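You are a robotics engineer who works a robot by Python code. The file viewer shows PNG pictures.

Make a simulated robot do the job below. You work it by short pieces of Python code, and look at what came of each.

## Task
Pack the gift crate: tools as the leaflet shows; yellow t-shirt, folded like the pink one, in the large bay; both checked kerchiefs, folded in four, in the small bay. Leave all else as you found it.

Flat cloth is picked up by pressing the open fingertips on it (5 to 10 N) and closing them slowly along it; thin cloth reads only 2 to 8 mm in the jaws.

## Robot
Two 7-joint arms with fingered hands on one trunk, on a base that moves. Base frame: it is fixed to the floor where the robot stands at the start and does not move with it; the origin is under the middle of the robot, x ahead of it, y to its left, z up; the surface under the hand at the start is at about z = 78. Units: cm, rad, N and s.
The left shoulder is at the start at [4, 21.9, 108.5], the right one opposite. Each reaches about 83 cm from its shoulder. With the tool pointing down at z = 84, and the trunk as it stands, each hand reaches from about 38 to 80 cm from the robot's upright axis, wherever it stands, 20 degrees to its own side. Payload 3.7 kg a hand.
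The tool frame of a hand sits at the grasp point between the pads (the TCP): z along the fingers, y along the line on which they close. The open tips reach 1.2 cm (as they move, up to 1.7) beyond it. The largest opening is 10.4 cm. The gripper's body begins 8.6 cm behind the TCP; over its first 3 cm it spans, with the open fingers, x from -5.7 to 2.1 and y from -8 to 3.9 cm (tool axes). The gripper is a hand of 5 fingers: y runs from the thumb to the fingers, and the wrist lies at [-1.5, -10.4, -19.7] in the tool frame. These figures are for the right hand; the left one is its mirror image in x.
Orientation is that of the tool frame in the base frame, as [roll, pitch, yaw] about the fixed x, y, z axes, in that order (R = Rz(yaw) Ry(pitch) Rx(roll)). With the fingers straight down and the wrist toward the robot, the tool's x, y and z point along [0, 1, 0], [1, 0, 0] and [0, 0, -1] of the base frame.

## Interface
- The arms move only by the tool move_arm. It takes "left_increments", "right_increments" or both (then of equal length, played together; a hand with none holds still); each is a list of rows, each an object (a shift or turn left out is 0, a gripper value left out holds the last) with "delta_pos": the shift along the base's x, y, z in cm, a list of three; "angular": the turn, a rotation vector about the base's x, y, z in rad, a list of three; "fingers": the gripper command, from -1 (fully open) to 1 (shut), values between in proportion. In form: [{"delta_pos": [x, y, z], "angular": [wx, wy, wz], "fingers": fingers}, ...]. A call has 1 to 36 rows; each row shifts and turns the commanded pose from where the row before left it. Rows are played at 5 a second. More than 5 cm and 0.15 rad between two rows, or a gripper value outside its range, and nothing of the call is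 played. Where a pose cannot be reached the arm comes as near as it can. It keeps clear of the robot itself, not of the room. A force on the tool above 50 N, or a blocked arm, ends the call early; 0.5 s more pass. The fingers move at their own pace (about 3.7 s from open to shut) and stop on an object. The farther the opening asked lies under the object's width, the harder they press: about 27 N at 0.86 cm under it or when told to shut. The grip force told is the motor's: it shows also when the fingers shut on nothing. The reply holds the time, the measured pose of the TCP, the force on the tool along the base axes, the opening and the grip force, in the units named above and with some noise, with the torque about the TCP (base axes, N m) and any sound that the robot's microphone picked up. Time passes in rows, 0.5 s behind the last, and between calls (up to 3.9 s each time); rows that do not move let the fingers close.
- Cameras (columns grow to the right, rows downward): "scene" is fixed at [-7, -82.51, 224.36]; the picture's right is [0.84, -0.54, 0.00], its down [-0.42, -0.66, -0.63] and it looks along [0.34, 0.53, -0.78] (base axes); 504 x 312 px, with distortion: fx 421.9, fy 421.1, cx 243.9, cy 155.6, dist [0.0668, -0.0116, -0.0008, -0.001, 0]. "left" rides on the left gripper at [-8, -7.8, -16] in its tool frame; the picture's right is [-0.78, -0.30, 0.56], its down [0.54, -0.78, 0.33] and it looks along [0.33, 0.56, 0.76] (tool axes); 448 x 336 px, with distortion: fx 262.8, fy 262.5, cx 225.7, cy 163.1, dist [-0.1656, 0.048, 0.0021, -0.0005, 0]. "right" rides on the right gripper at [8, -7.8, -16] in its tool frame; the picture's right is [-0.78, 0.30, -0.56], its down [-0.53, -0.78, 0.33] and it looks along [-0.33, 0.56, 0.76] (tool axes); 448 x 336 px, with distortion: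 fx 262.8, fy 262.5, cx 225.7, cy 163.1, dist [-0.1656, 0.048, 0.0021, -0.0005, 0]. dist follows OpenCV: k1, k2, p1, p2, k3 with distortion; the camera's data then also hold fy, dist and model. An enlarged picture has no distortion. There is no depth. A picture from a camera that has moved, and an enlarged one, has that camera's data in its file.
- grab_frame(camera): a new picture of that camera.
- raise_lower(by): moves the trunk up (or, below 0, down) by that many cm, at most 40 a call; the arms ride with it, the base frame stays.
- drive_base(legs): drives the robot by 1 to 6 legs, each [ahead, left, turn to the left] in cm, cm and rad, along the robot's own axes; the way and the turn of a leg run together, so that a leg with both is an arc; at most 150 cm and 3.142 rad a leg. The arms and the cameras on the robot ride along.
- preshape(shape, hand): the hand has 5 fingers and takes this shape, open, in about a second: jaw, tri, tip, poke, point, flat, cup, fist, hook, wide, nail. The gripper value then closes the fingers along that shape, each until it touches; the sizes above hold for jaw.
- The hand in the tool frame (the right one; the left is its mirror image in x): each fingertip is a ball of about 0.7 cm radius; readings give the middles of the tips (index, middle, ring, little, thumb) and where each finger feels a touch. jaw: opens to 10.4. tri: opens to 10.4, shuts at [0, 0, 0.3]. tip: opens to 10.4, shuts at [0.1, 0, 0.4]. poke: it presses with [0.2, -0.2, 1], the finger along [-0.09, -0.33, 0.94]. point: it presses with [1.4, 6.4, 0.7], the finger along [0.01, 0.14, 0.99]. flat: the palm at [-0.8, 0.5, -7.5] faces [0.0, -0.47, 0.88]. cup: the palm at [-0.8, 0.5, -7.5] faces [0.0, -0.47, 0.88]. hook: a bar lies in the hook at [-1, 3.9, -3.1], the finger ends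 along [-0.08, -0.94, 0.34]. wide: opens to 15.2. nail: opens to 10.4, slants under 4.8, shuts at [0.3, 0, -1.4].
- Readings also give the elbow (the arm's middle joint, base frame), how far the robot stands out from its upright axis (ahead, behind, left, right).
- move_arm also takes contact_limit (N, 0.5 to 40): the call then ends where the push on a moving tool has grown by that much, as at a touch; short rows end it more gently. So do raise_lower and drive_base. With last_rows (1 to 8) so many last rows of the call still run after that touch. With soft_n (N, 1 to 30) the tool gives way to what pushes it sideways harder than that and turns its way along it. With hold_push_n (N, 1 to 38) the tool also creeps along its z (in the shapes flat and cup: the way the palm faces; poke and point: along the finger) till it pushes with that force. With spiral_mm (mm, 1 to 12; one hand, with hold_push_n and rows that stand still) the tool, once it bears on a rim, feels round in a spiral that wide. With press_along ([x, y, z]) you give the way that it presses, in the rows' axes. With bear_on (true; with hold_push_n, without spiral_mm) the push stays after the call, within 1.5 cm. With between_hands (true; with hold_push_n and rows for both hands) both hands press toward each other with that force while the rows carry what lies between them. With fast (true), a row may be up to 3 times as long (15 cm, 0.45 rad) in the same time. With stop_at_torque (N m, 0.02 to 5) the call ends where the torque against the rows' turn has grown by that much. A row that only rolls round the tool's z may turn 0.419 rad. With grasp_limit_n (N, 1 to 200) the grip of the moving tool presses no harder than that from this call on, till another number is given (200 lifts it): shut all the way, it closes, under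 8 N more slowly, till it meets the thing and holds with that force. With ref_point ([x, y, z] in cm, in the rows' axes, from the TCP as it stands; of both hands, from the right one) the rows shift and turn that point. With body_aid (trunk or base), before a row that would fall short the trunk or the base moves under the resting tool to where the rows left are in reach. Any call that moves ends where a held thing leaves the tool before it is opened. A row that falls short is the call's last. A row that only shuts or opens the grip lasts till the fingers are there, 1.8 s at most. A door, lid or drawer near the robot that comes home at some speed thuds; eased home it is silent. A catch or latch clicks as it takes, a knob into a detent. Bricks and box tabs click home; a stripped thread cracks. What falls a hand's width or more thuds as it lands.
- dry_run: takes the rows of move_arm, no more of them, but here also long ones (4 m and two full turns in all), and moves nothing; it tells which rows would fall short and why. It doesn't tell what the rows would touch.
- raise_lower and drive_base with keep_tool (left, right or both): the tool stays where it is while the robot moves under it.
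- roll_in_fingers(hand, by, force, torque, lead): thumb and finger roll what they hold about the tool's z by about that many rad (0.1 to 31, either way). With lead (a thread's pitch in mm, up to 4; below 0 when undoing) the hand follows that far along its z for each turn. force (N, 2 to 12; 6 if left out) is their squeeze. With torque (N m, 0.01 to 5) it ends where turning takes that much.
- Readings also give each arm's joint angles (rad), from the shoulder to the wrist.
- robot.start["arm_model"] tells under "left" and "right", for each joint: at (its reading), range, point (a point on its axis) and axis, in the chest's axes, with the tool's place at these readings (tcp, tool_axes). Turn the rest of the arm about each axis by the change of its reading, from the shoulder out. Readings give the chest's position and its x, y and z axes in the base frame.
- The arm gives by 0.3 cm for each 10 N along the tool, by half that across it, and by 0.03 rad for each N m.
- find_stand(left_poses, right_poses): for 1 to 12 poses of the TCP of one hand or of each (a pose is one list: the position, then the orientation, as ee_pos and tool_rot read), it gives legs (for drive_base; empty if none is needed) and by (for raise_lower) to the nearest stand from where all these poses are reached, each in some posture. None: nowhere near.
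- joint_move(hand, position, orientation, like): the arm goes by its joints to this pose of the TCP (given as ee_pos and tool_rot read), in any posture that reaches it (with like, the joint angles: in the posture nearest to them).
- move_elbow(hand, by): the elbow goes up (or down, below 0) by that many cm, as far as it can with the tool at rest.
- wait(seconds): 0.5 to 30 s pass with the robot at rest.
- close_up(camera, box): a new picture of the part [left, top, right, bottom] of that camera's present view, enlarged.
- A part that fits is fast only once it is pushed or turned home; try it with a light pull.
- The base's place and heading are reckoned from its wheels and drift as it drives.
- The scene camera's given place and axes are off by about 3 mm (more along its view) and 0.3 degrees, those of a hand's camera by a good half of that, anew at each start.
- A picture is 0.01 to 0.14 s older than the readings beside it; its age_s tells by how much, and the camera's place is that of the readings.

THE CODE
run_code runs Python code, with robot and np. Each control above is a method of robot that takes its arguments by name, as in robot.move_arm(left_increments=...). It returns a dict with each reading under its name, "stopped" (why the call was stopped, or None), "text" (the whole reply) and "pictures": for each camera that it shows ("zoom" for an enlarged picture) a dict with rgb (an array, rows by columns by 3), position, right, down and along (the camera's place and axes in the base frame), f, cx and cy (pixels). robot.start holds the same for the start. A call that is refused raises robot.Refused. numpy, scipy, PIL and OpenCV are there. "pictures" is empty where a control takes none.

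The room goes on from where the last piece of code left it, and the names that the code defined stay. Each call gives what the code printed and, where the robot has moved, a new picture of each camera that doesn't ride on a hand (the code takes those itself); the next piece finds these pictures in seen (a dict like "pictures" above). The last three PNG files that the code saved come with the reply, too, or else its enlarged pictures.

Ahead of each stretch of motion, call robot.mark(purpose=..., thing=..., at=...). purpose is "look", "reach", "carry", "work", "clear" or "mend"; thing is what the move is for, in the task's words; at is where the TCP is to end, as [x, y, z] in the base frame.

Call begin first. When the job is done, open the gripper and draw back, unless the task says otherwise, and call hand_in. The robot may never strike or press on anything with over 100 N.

Request:
begin()

```text
The code runs in /workdir/runs/start0.
t: 0.0
left_ee_pos: [56.15, 17.94, 96.06]
left_tool_rot: [3.138, -0.002, 1.569]
left_wrist_force: [0.0, 0.0, 0.0]
left_moment: [0.0, 0.0, 0.0]
left_grip_width: 10.36
left_gripper_force: 0.0
left_shape: jaw
left_fingertips: [[-0.6, 5.83, 0.25], [1.1, 5.97, 0.44], [2.79, 6.03, -0.02], [4.32, 5.66, -1.97], [0.02, -5.92, 0.24]]
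left_joint angles: [1.351, 0.691, -1.025, 1.752, 0.934, -1.597, 0.866]
left_elbow: [29.08, 40.81, 103.99]
right_ee_pos: [46.25, -32.4, 99.51]
right_tool_rot: [3.135, 0.002, 1.574]
right_wrist_force: [0.0, 0.0, 0.0]
right_moment: [0.0, 0.0, 0.0]
right_grip_width: 10.36
right_gripper_force: 0.0
right_shape: jaw
right_fingertips: [[0.58, 5.79, 0.3], [-1.1, 5.9, 0.39], [-2.76, 5.84, 0.0], [-4.32, 5.71, -1.95], [0.02, -5.9, 0.15]]
right_joint angles: [1.105, 1.161, -0.611, 2.042, -1.953, 1.63, -2.475]
right_elbow: [17.0, -50.5, 103.91]
trunk travel left (down, up): [-32.3, 14.9]
robot x, y, heading: [0.11, -0.14, 0.002]
stands out: [64.0, 39.0, 49.0, 58.0]
chest position: [0.19, -0.07, 108.5]
chest axes: [[1.0, 0.0, -0.0018], [0.0, 1.0, 0.0007], [0.0018, -0.0007, 1.0]]
at 0 s; pictures: scene
```

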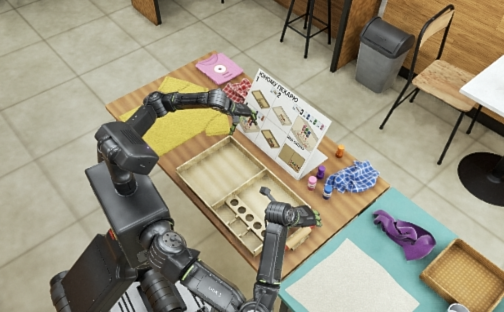

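```python
from PIL import Image
import json
print({k:v for k,v in robot.start.items() if k not in('pictures','text')})
def sv(p,name,scale=1):
    im=Image.fromarray(np.asarray(p['rgb']).astype(np.uint8))
    if scale!=1: im=im.resize((int(im.width*scale),int(im.height*scale)),Image.LANCZOS)
    im.save(name)
r=robot.close_up(camera='scene',box=[230,55,350,190]); print(r['text'])
z=r['pictures']['zoom']; print({k:v for k,v in z.items() if k!='rgb'}, z['rgb'].shape); sv(z,'a.png')
for c in ('left','right'):
    r=robot.grab_frame(camera=c); p=r['pictures'][c]; print({k:v for k,v in p.items() if k!='rgb'}); sv(p,c+'.png',2)
```

```text
{'stopped': None, 't': 0.0, 'left_ee_pos': [56.15, 17.94, 96.06], 'left_tool_rot': [3.138, -0.002, 1.569], 'left_wrist_force': [0.0, 0.0, 0.0], 'left_moment': [0.0, 0.0, 0.0], 'left_grip_width': 10.36, 'left_gripper_force': 0.0, 'left_shape': 'jaw', 'left_fingertips': [[-0.6, 5.83, 0.25], [1.1, 5.97, 0.44], [2.79, 6.03, -0.02], [4.32, 5.66, -1.97], [0.02, -5.92, 0.24]], 'left_joint angles': [1.351, 0.691, -1.025, 1.752, 0.934, -1.597, 0.866], 'left_elbow': [29.08, 40.81, 103.99], 'right_ee_pos': [46.25, -32.4, 99.51], 'right_tool_rot': [3.135, 0.002, 1.574], 'right_wrist_force': [0.0, 0.0, 0.0], 'right_moment': [0.0, 0.0, 0.0], 'right_grip_width': 10.36, 'right_gripper_force': 0.0, 'right_shape': 'jaw', 'right_fingertips': [[0.58, 5.79, 0.3], [-1.1, 5.9, 0.39], [-2.76, 5.84, 0.0], [-4.32, 5.71, -1.95], [0.02, -5.9, 0.15]], 'right_joint angles': [1.105, 1.161, -0.611, 2.042, -1.953, 1.63, -2.475], 'right_elbow': [17.0, -50.5, 103.91], 'trunk travel left (down, up)': [-32.3, 14.9], 'robot x, y, heading': [0.11, -0.14, 0.002], 'stands out': [64.0, 39.0, 49.0, 58.0], 'chest position': [0.19, -0.07, 108.5], 'chest axes': [[1.0, 0.0, -0.0018], [0.0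, 1.0, 0.0007], [0.0018, -0.0007, 1.0]], 'arm_model': {'left': {'at': [1.35176, 0.69115, -1.02468, 1.75214, 0.93445, -1.59645, 0.86533], 'range': [[-1.15192, 2.96706], [-0.40143, 2.56563], [-2.56563, 2.56563], [0.03491, 2.51327], [-2.86234, 2.86234], [-2.00713, 2.00713], [-3.00197, 3.00197]], 'point': [[3.81, 15.14, 0.06], [3.81, 21.99, 0.05], [10.97, 28.05, -1.53], [28.96, 40.88, -4.45], [35.34, 34.76, -0.76], [45.25, 19.58, 7.48], [48.59, 19.58, 3.11]], 'axis': [[0.0, -1.0, 0.0007], [0.2156, 0.0007, 0.9765], [-0.7524, -0.6373, 0.1666], [0.139, -0.4008, -0.9055], [-0.4976, 0.7623, -0.4138], [-0.606, -0.6469, -0.4629], [-0.6076, 0.0008, 0.7943]], 'slides': [False, False, False, False, False, False, False], 'tcp': [55.83, 18.07, -12.17], 'tool_axes': [[0.0021, 1.0, 0.0006], [1.0, -0.0021, 0.0073], [0.0073, 0.0006, -1.0]]}, 'right': {'at': [1.10532, 1.16064, -0.61069, 2.04273, -1.95355, 1.63066, -2.47435], 'range': [[-1.15192, 2.96706], [-0.40143, 2.56563], [-2.56563, 2.56563], [0.03491, 2.51327], [-2.86234, 2.86234], [-2.00713, 2.00713], [-3.00197, 3.00197]], 'point': [[3.81, -14.99, 0.08], [3.81, -21.84, 0.08], [7.2, -30.57, -1.61], [16.8, -50.48, -4.56], [23.66, -46.08, 0.48], [35.27, -33.72, 10.91], [38.62, -33.72, 6.55]], 'axis': [[0.0, -1.0, 0.0007], [-0.4473, -0.0006, -0.8944], [0.3567, -0.9172, -0.1777], [-0.4155, -0.3261, 0.8491], [0.5831, 0.621, 0.5238], [-0.4924, 0.783, -0.3801], [0.6101, -0.0009, -0.7923]], 'slides': [False, False, False, False, False, False, False], 'tcp': [45.91, -32.25, -8.71], 'tool_axes': [[-0.0027, 1.0, -0.0032], [0.9999, 0.0027, 0.0104], [0.0104, -0.0032, -0.9999]]}}}
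2.32 times; it has an f, cx and cy of its own
{'position': array([ -7.  , -82.51, 224.36]), 'right': array([ 0.844 , -0.5364,  0.    ]), 'down': array([-0.4168, -0.6558, -0.6294]), 'along': array([ 0.3376,  0.5312, -0.7771]), 'f': 978.0, 'cx': 145.4, 'cy': 232.6, 'age_s': 0.065} (313, 504, 3)
{'position': array([ 48.37,   9.87, 112.06]), 'right': array([-0.2956, -0.7738, -0.5603]), 'down': array([-0.7742,  0.5376, -0.3341]), 'along': array([ 0.5597,  0.335 , -0.7579]), 'f': 262.8, 'cx': 225.7, 'cy': 163.1, 'fy': 262.5, 'dist': array([-0.1656,  0.048 ,  0.0021, -0.0005,  0.    ]), 'model': 'radial', 'age_s': 0.033}
{'position': array([ 38.46, -24.46, 115.45]), 'right': array([ 0.294 , -0.7748,  0.5597]), 'down': array([-0.773 , -0.5372, -0.3376]), 'along': array([ 0.5622, -0.3334, -0.7568]), 'f': 262.8, 'cx': 225.7, 'cy': 163.1, 'fy': 262.5, 'dist': array([-0.1656,  0.048 ,  0.0021, -0.0005,  0.    ]), 'model': 'radial', 'age_s': 0.03}
at 0 s; pictures: a.png, left.png, right.png
```

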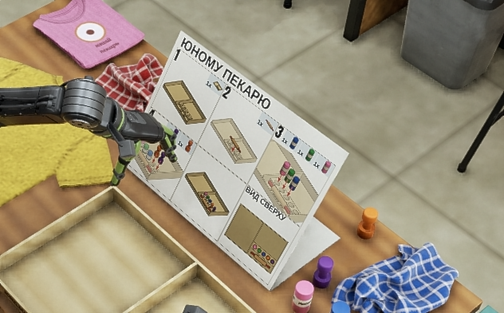

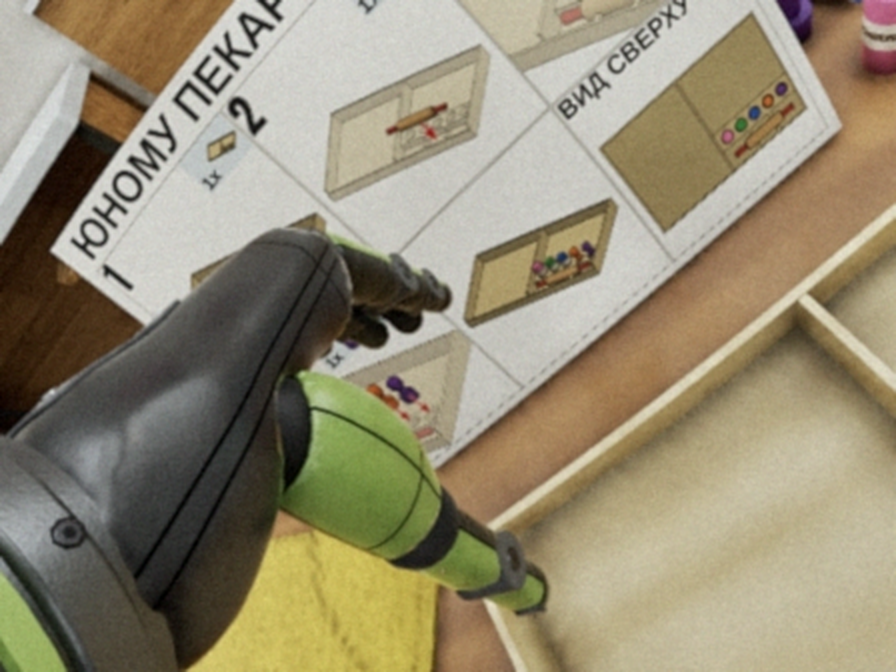

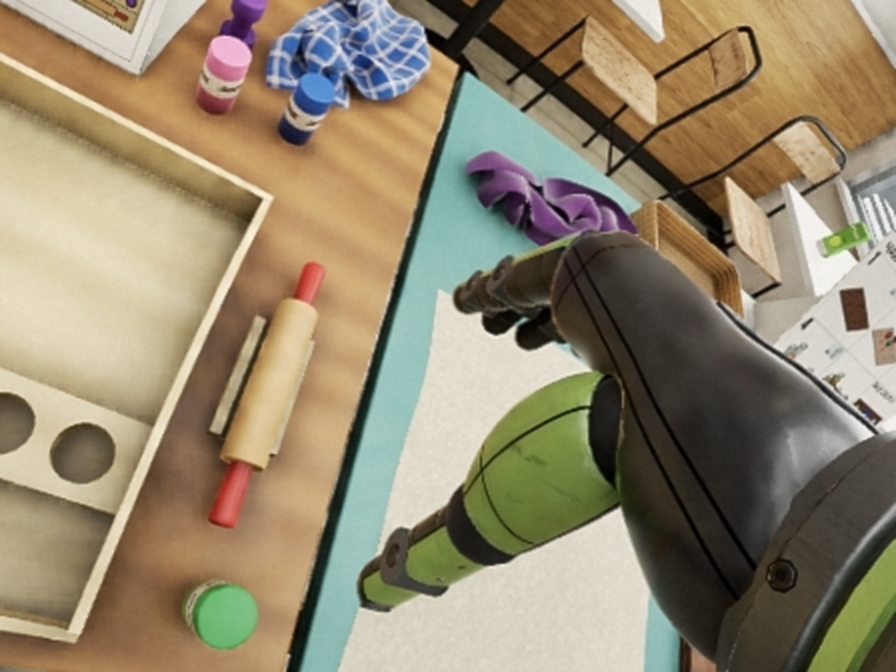

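```python
def zoom(cam,box,name,scale=2):
    r=robot.close_up(camera=cam,box=box); z=r['pictures']['zoom']; sv(z,name,scale); return z
z=zoom('scene',[236,65,336,180],'a.png')
z=zoom('scene',[280,105,335,175],'b.png')
z=zoom('left',[290,0,420,125],'c.png')
```

```text
at 0 s; pictures: a.png, b.png, c.png
```

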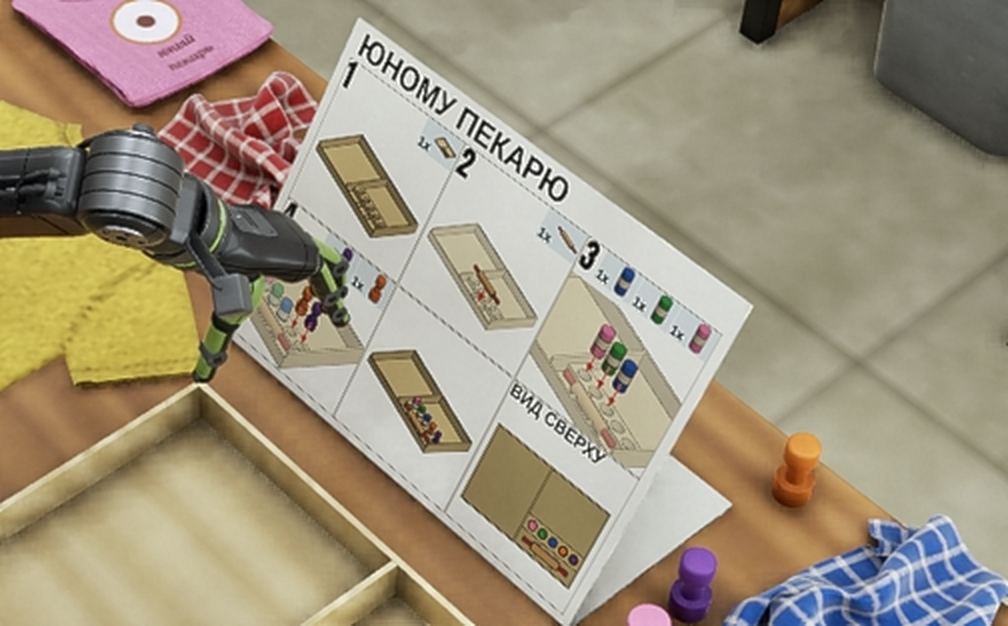

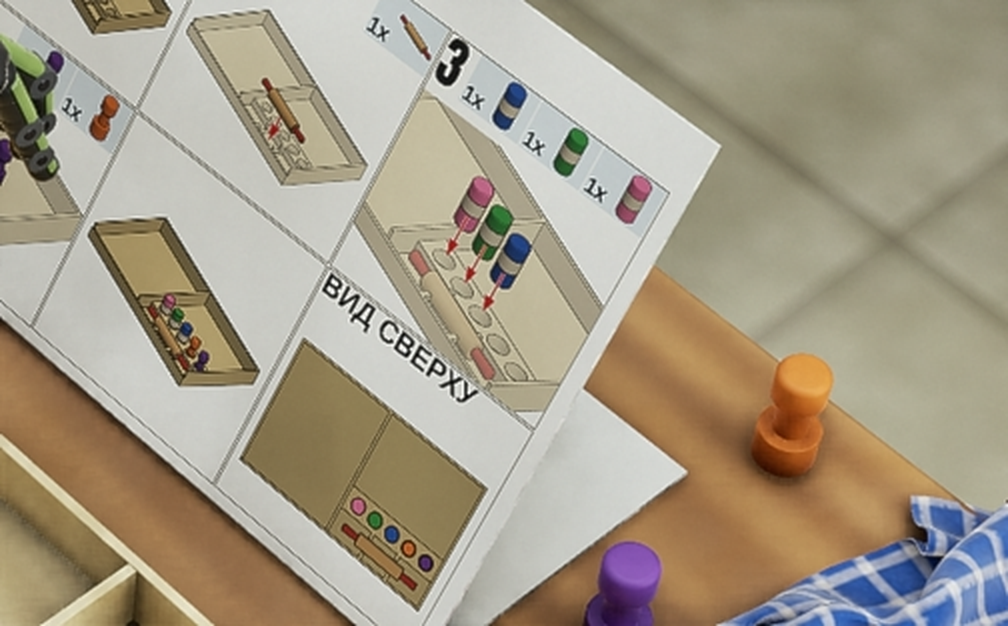

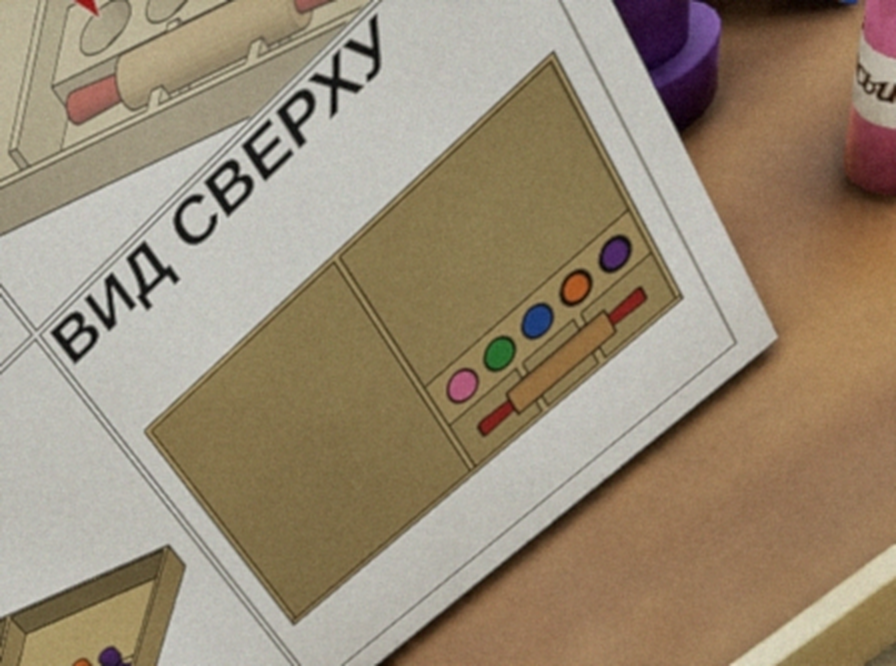

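```python
z=zoom('scene',[95,45,275,165],'a.png')
z=zoom('scene',[165,125,335,265],'b.png')
z=zoom('scene',[265,130,504,312],'c.png')
```

```text
at 0 s; pictures: a.png, b.png, c.png
```

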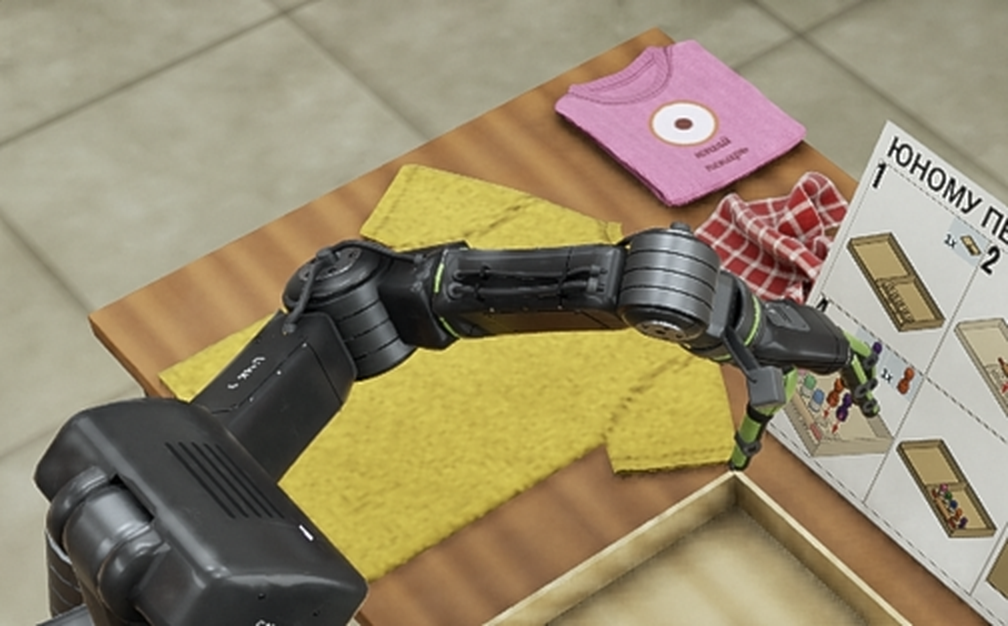

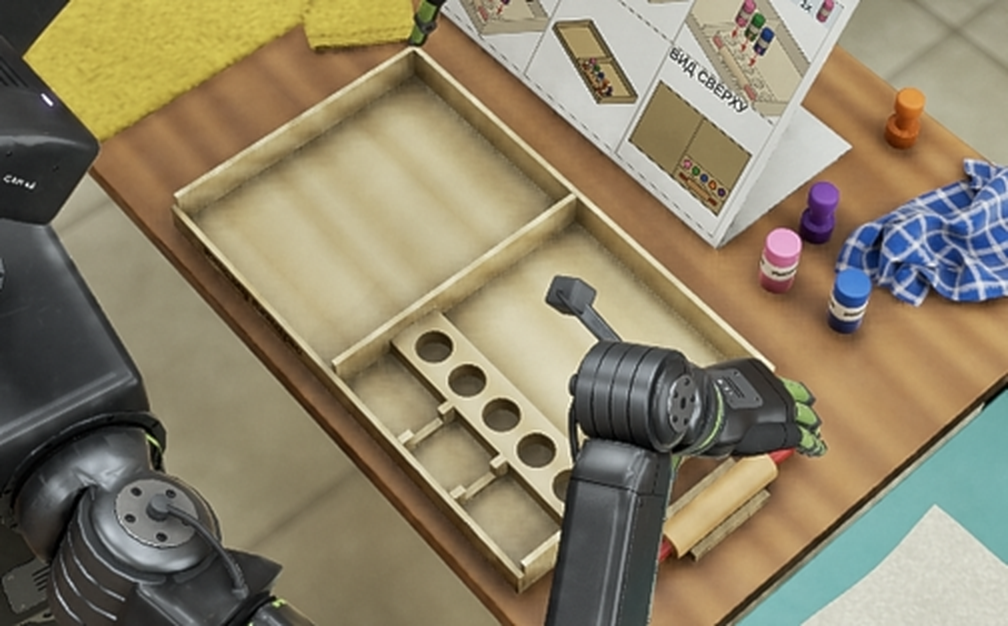

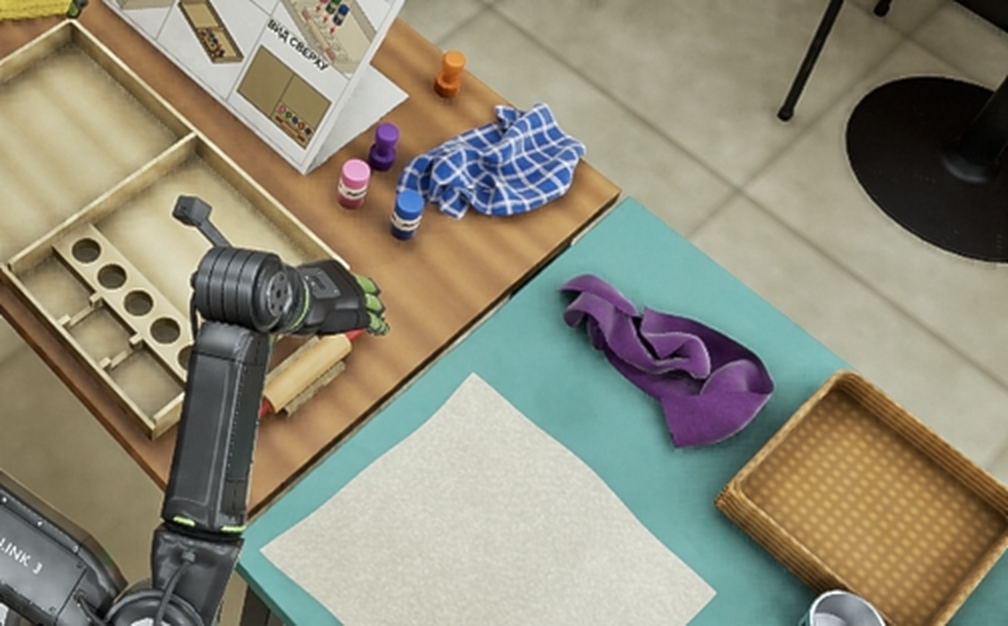

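```python
import cv2
from scipy.spatial.transform import Rotation as Rot
from PIL import ImageDraw
def proj(p,P):
    P=np.atleast_2d(np.asarray(P,float)); d=P-np.asarray(p['position'])
    x=d@np.asarray(p['right']); y=d@np.asarray(p['down']); zz=d@np.asarray(p['along'])
    x=x/zz;y=y/zz
    if p.get('dist') is not None:
        k1,k2,p1,p2,k3=p['dist']; r2=x*x+y*y; g=1+k1*r2+k2*r2*r2+k3*r2**3
        x,y=x*g+2*p1*x*y+p2*(r2+2*x*x), y*g+p1*(r2+2*y*y)+2*p2*x*y
        x=np.where((zz>0)&(r2<2.0),x,1e3)
    return np.stack([p['f']*x+p['cx'],p.get('fy',p['f'])*y+p['cy']],-1)
def ray(p,u,v):
    x=(u-p['cx'])/p['f']; y=(v-p['cy'])/p.get('fy',p['f'])
    if p.get('dist') is not None:
        K=np.array([[p['f'],0,p['cx']],[0,p.get('fy',p['f']),p['cy']],[0,0,1.]])
        x,y=cv2.undistortPointsIter(np.array([[[u,v]]],float),K,np.asarray(p['dist'],float),None,None,(3,50,1e-9))[0,0]
    d=x*np.asarray(p['right'])+y*np.asarray(p['down'])+np.asarray(p['along']); return d/np.linalg.norm(d)
def hit(p,u,v,z,s=1):
    if s!=1: u=(u+.5)/s-.5; v=(v+.5)/s-.5
    d=ray(p,u,v); o=np.asarray(p['position']); return o+d*(z-o[2])/d[2]
def tri(obs):
    A=np.zeros((3,3));b=np.zeros(3)
    for p,u,v,s in obs:
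        d=ray(p,(u+.5)/s-.5,(v+.5)/s-.5); M=np.eye(3)-np.outer(d,d); A+=M; b+=M@np.asarray(p['position'])
    X=np.linalg.solve(A,b)
    res=[np.linalg.norm(np.cross(X-np.asarray(p['position']),ray(p,(u+.5)/s-.5,(v+.5)/s-.5))) for p,u,v,s in obs]
    return X.round(2),np.round(res,2)
def ortho(ps,xr,yr,z,ppc=10,name=None,grid=5,marks=None):
    # image: up = +x, left = +y
    if isinstance(ps,dict): ps=[ps]
    H=int((xr[1]-xr[0])*ppc);W=int((yr[1]-yr[0])*ppc)
    X,Y=np.meshgrid(xr[1]-(np.arange(H)+.5)/ppc,yr[1]-(np.arange(W)+.5)/ppc,indexing='ij')
    P=np.stack([X,Y,np.full_like(X,z)],-1).reshape(-1,3)
    out=np.zeros((H,W,3),np.uint8)
    for p in ps:
        uv=proj(p,P).reshape(H,W,2).astype(np.float32); im=np.asarray(p['rgb']).astype(np.uint8)
        o=cv2.remap(im,uv[...,0],uv[...,1],cv2.INTER_CUBIC)
        m=(uv[...,0]>1)&(uv[...,0]<im.shape[1]-2)&(uv[...,1]>1)&(uv[...,1]<im.shape[0]-2)
        out[m]=o[m]
    if name:
        im=Image.fromarray(out.copy()); d=ImageDraw.Draw(im,'RGBA')
        if grid:
            for x in np.arange(np.ceil(xr[0]/grid)*grid,xr[1],grid):
                v=(xr[1]-x)*ppc; d.line([(0,v),(W,v)],fill=(0,255,255,70)); d.text((2,v-11),'%g'%x,fill=(255,255,255,255),stroke_width=1,stroke_fill=(0,0,0,255))
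            for y in np.arange(np.ceil(yr[0]/grid)*grid,yr[1],grid):
                u=(yr[1]-y)*ppc; d.line([(u,0),(u,H)],fill=(0,255,255,70)); d.text((u+2,2),'%g'%y,fill=(255,255,255,255),stroke_width=1,stroke_fill=(0,0,0,255))
        for m in (marks or []):
            u=(yr[1]-m[1])*ppc;v=(xr[1]-m[0])*ppc; d.ellipse([u-3,v-3,u+3,v+3],outline=(255,0,0,255),width=2)
        im.save(name)
    return out
def scene_tiles(xr,yr,z=78,n=110):
    S=robot.start['pictures']['scene']
    C=np.array([[x,y,z] for x in np.linspace(*xr,8) for y in np.linspace(*yr,8)]); uv=proj(S,C)
    u0,v0=np.maximum(uv.min(0)-3,0); u1,v1=np.minimum(uv.max(0)+3,[504,312])
    nu=int(np.ceil((u1-u0)/(n*.9))); nv=int(np.ceil((v1-v0)/(n*.62*.9))); ps=[]
    du=(u1-u0)/nu; dv=(v1-v0)/nv
    for i in range(nu):
        for j in range(nv):
            b=[u0+i*du-2,v0+j*dv-2,u0+(i+1)*du+2,v0+(j+1)*dv+2]
            b=[float(max(0,b[0])),float(max(0,b[1])),float(min(504,b[2])),float(min(312,b[3]))]
            ps.append(robot.close_up(camera='scene',box=b)['pictures']['zoom'])
    return ps
T0=scene_tiles((20,100),(-95,90))
print(len(T0))
ortho(T0,(20,100),(-10,95),78,11,'a.png');ortho(T0,(20,100),(-80,25),78,11,'b.png');
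```

```text
25
at 0 s; pictures: a.png, b.png
```

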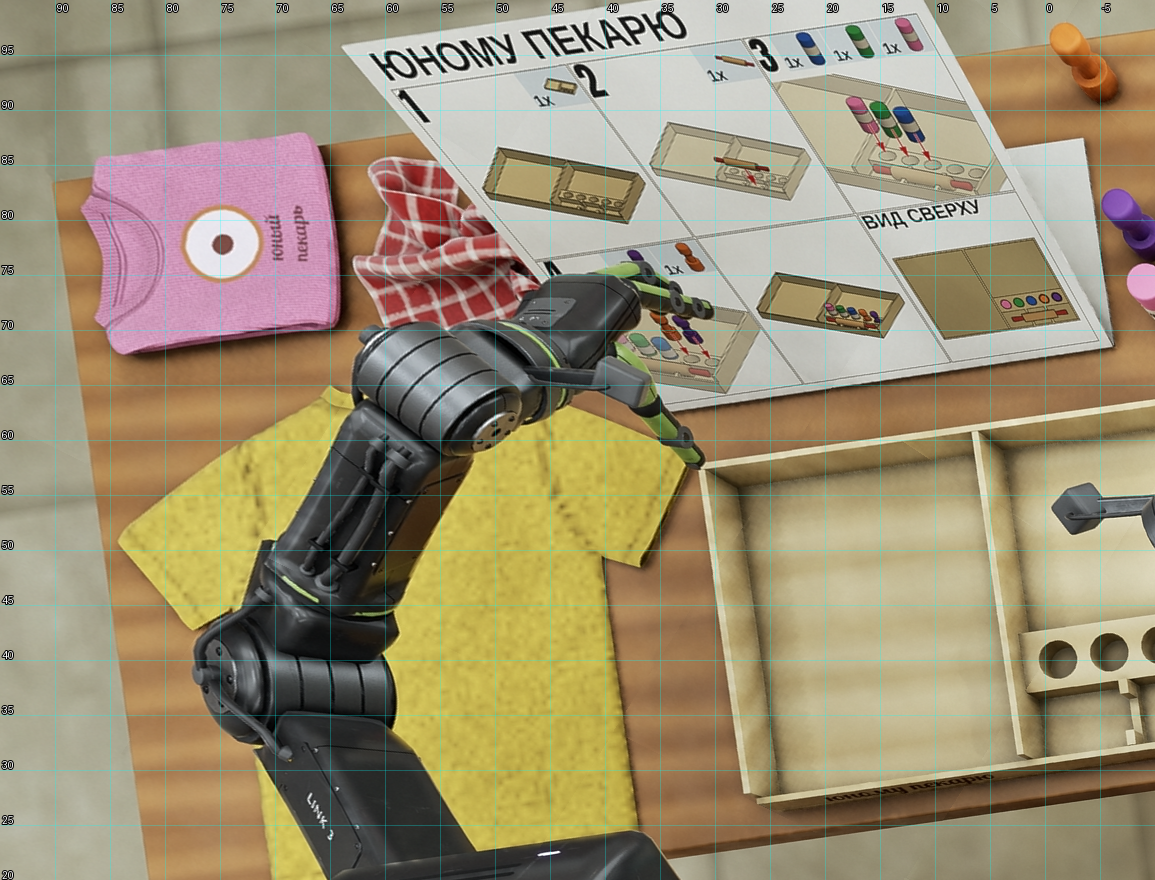

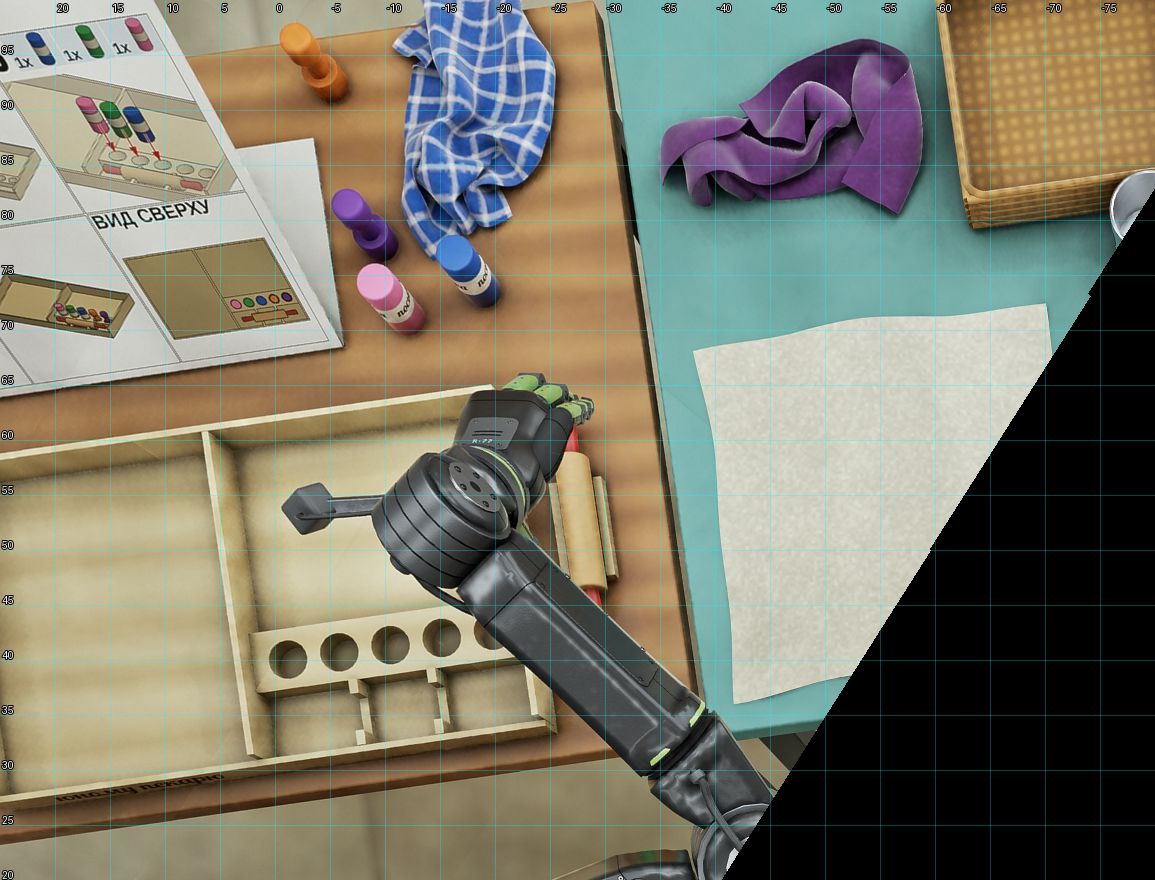

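```python
Z1=zoom('right',[0,110,224,336],'a.png')
Z2=zoom('right',[60,0,240,120],'b.png')
Z3=zoom('scene',[300,140,385,210],'c.png')
R0=robot.grab_frame(camera='right')['pictures']['right']; L0=robot.grab_frame(camera='left')['pictures']['left']
print(Z1['rgb'].shape,Z2['rgb'].shape,Z3['rgb'].shape)
```

```text
(333, 448, 3) (333, 448, 3) (313, 504, 3)
at 0 s; pictures: a.png, b.png, c.png
```

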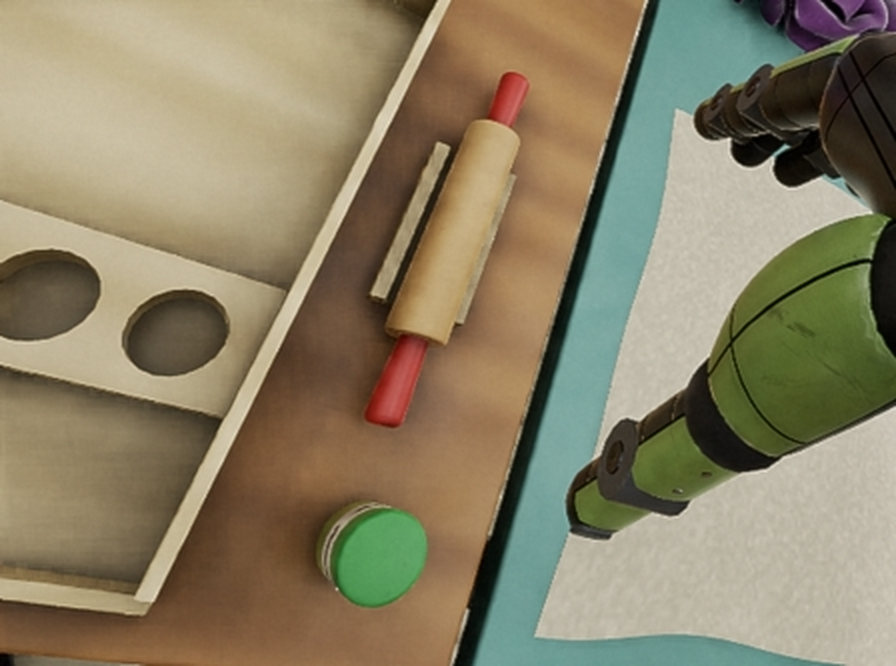

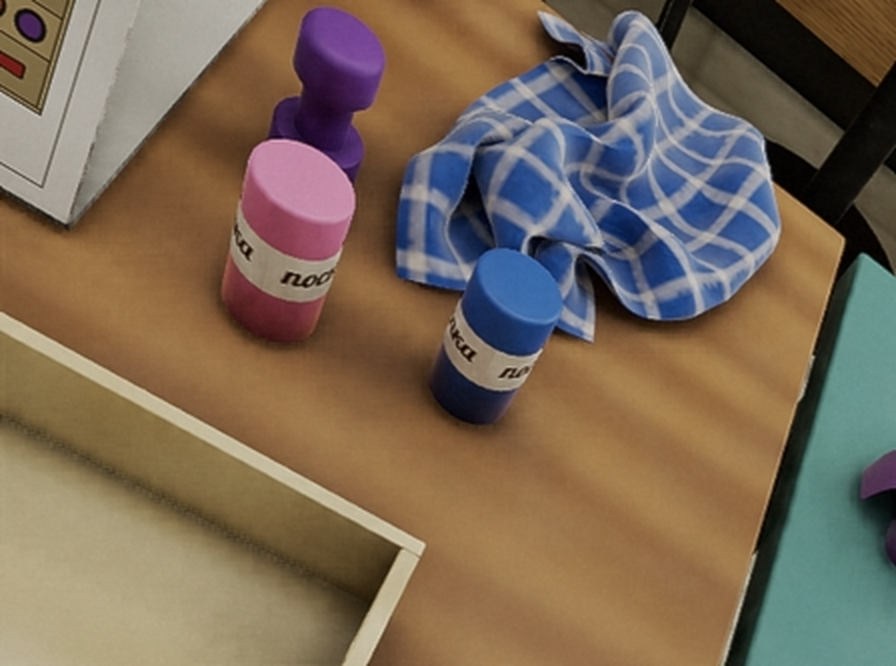

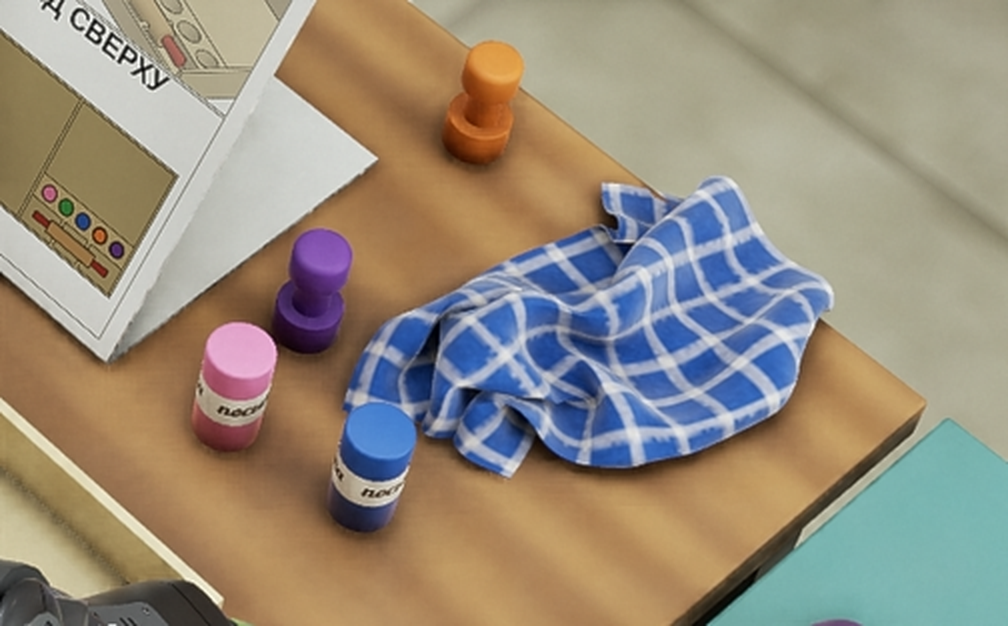

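```python
Z4=zoom('scene',[205,185,320,260],'a.png')
Z5=zoom('scene',[165,128,290,205],'b.png')
Z6=zoom('scene',[190,48,250,90],'c.png')
```

```text
at 0 s; pictures: a.png, b.png, c.png
```

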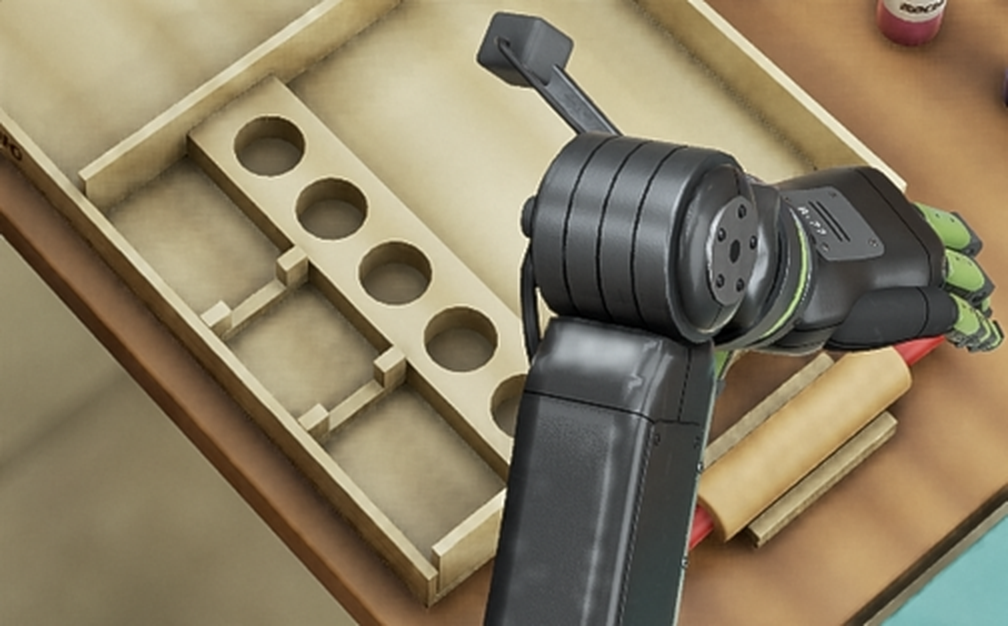

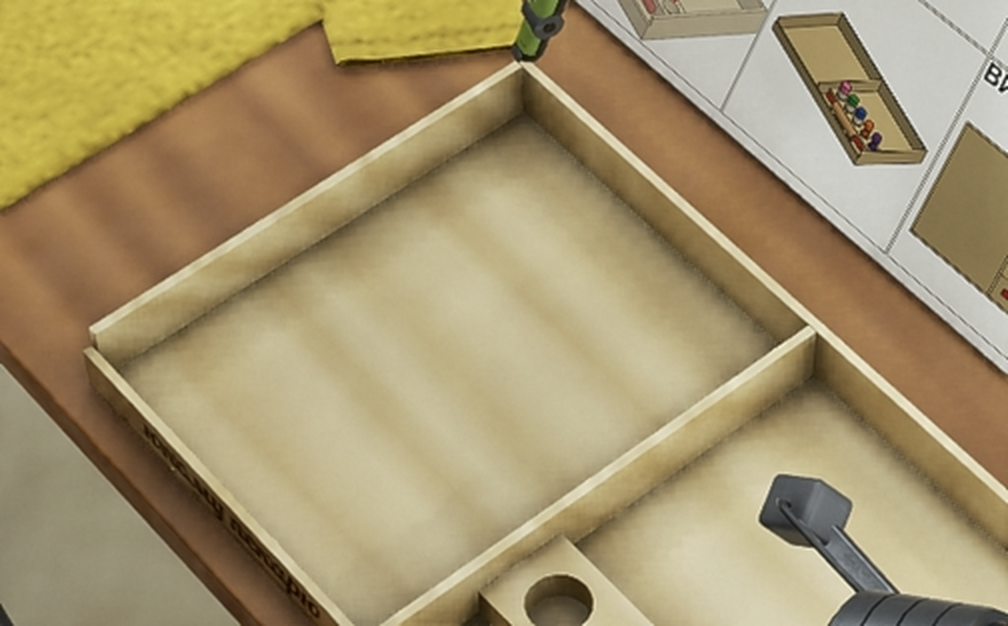

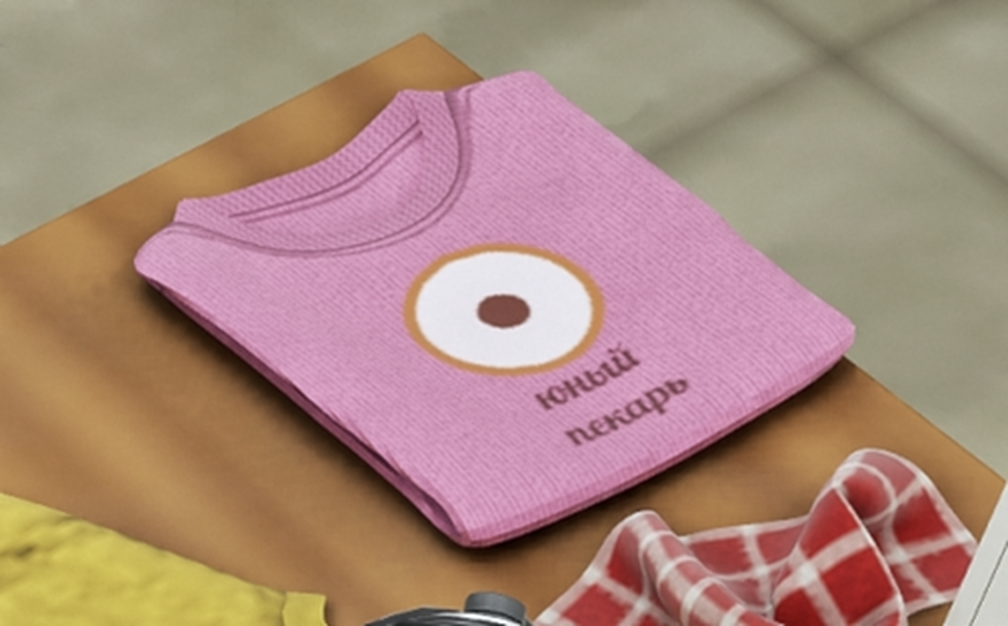

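```python
np.set_printoptions(precision=2,suppress=True,linewidth=160)
print('table corner',tri([(Z2,844,239,2),(Z3,925,402,2)]))
print('leaflet corner',tri([(Z2,68,226,2),(Z3,108,361,2)]))
print('pink top',tri([(Z2,301,181,2),(Z3,241,350,2)]))
print('blue top',tri([(Z2,518,286,2),(Z3,381,431,2)]))
print('purple top',tri([(Z2,343,42,2),(Z3,323,253,2)]))
print('kerch corner',tri([(Z2,591,342,2),(Z3,510,476,2)]))
print('crate corner',tri([(Z2,424,545,2),(Z4,906,183,2)]))
print('hole4',tri([(Z1,42,295,2),(Z4,461,339,2)]))
print('crate front corner top',tri([(Z1,137,600,2),(Z4,433,547,2)]))
print('rail end',tri([(Z1,448,146,2),(Z4,830,357,2)]))
for zt in (82,83,84,85):
    print(zt,'green',hit(Z1,379,556,zt,2),'orange',hit(Z3,494,65,zt,2))
print('orange base',hit(Z3,474,139,78,2),'purple base',hit(Z3,307,327,78,2),'pink base',hit(Z3,227,425,78,2))
for zt in (80,80.5,81,81.5):
    print(zt,[hit(Z4,u,v,zt,2)[:2] for u,v in((269,146),(332,208),(395,272),(461,339))],hit(Z1,42,295,zt,2)[:2],hit(Z1,176,333,zt,2)[:2])
```

```text
table corner (array([ 99.43, -28.85,  78.95]), array([0.39, 0.39]))
leaflet corner (array([67.56, -7.24, 80.05]), array([0.03, 0.03]))
pink top (array([ 70.49, -12.52,  85.09]), array([0.12, 0.12]))
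blue top (array([ 73.21, -19.24,  84.87]), array([0.21, 0.21]))
purple top (array([ 77.13, -10.17,  85.14]), array([0.16, 0.16]))
kerch corner (array([ 80.  , -21.78,  79.04]), array([0.21, 0.21]))
crate corner (array([ 62.54, -21.8 ,  83.37]), array([0.16, 0.16]))
hole4 (array([ 41.31, -16.49,  80.51]), array([0.21, 0.21]))
crate front corner top (array([ 33.9 , -25.38,  82.54]), array([0.23, 0.23]))
rail end (array([ 55.38, -26.07,  80.24]), array([0.24, 0.24]))
82 green [ 37.48 -32.46  82.  ] orange [93.52 -4.13 82.  ]
83 green [ 37.51 -32.22  83.  ] orange [92.81 -4.68 83.  ]
84 green [ 37.54 -31.98  84.  ] orange [92.11 -5.23 84.  ]
85 green [ 37.57 -31.74  85.  ] orange [91.4  -5.78 85.  ]
orange base [92.31 -5.1  78.  ] purple base [77.9  -9.73 78.  ] pink base [ 71.1  -12.18  78.  ]
80 [array([39.37, -2.3 ]), array([40.07, -6.89]), array([ 40.7 , -11.45]), array([ 41.34, -16.1 ])] [ 41.49 -16.53] [ 42.13 -21.1 ]
80.5 [array([39.2 , -2.58]), array([39.91, -7.15]), array([ 40.54, -11.69]), array([ 41.18, -16.33])] [ 41.45 -16.64] [ 42.07 -21.14]
81 [array([39.04, -2.86]), array([39.75, -7.41]), array([ 40.37, -11.94]), array([ 41.01, -16.56])] [ 41.41 -16.76] [ 42.02 -21.19]
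81.5 [array([38.88, -3.14]), array([39.58, -7.67]), array([ 40.2 , -12.19]), array([ 40.84, -16.79])] [ 41.36 -16.87] [ 41.97 -21.24]
at 0 s; pictures: none, as the robot has not moved
```

```python
Za=robot.close_up(camera='right',box=[90,120,190,280])['pictures']['zoom']
ortho([R0,Z1,Za],(28,66),(-40,-10),79.8,24,'a.png',grid=2)
ortho([R0,Z1],(28,66),(-40,-10),83,24,'b.png',grid=2)
for nm,(u,v) in dict(frontL_top=(95,330),frontL_low=(86,350),backL=(521,63),div_back=(813,331)).items():
    print(nm,hit(Z5,u,v,83,2))
print('backL bottom',hit(Z5,524,112,78.6,2), 'div bottom',hit(Z5,814,378,78.6,2))
for nm,(u,v) in dict(divfront=(83,173),rfront=(435,547),rback=(906,183)).items():
    print(nm,hit(Z4,u,v,83,2))
for z in (80.5,81,81.5,82,82.5):
  print(z,[hit(Z4,u,v,z,2)[:2] for (u,v) in((216,314),(291,258),(315,417),(389,358),(428,578))])
```

```text
frontL_top [26.85 23.28 83.  ]
frontL_low [25.86 22.36 83.  ]
backL [55.22 27.29 83.  ]
div_back [58.37  3.16 83.  ]
backL bottom [55.38 27.45 78.6 ] div bottom [58.69  3.21 78.6 ]
divfront [30.23 -0.55 83.  ]
rfront [ 33.68 -25.45  83.  ]
rback [ 62.57 -21.76  83.  ]
80.5 [array([32.29, -9.12]), array([36.82, -8.43]), array([ 33.33, -16.12]), array([ 37.82, -15.38]), array([ 33.33, -25.52])]
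81 [array([32.15, -9.37]), array([36.66, -8.69]), array([ 33.19, -16.35]), array([ 37.67, -15.61]), array([ 33.19, -25.72])]
81.5 [array([32.01, -9.63]), array([36.51, -8.95]), array([ 33.05, -16.58]), array([ 37.51, -15.84]), array([ 33.04, -25.92])]
82 [array([31.88, -9.88]), array([36.36, -9.21]), array([ 32.91, -16.81]), array([ 37.36, -16.08]), array([ 32.9 , -26.11])]
82.5 [array([ 31.74, -10.14]), array([36.21, -9.46]), array([ 32.77, -17.04]), array([ 37.2 , -16.31]), array([ 32.76, -26.31])]
at 0 s; pictures: a.png, b.png
```

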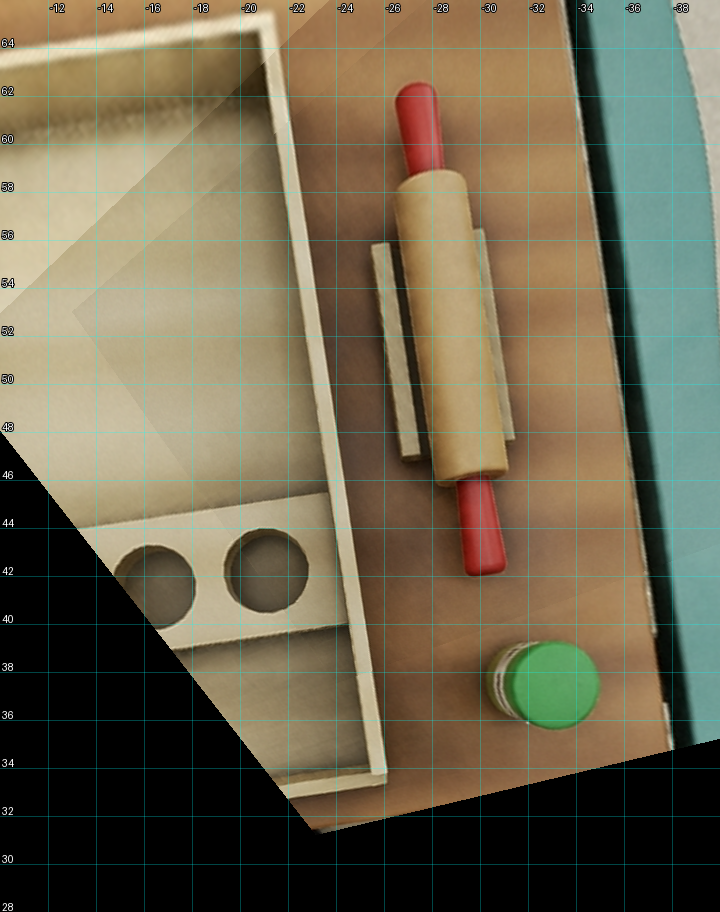

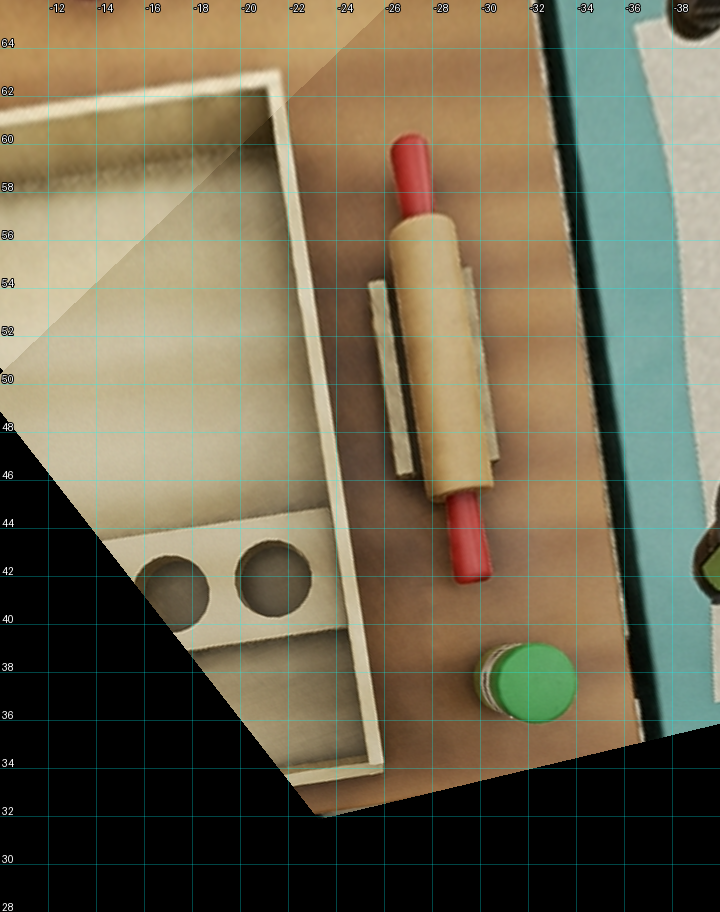

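```python
Z7=zoom('scene',[283,222,315,254],'a.png')
Z8=zoom('scene',[30,100,290,312],'b.png')
Z9=zoom('left',[0,0,300,300],'c.png')
```

```text
at 0 s; pictures: a.png, b.png, c.png
```

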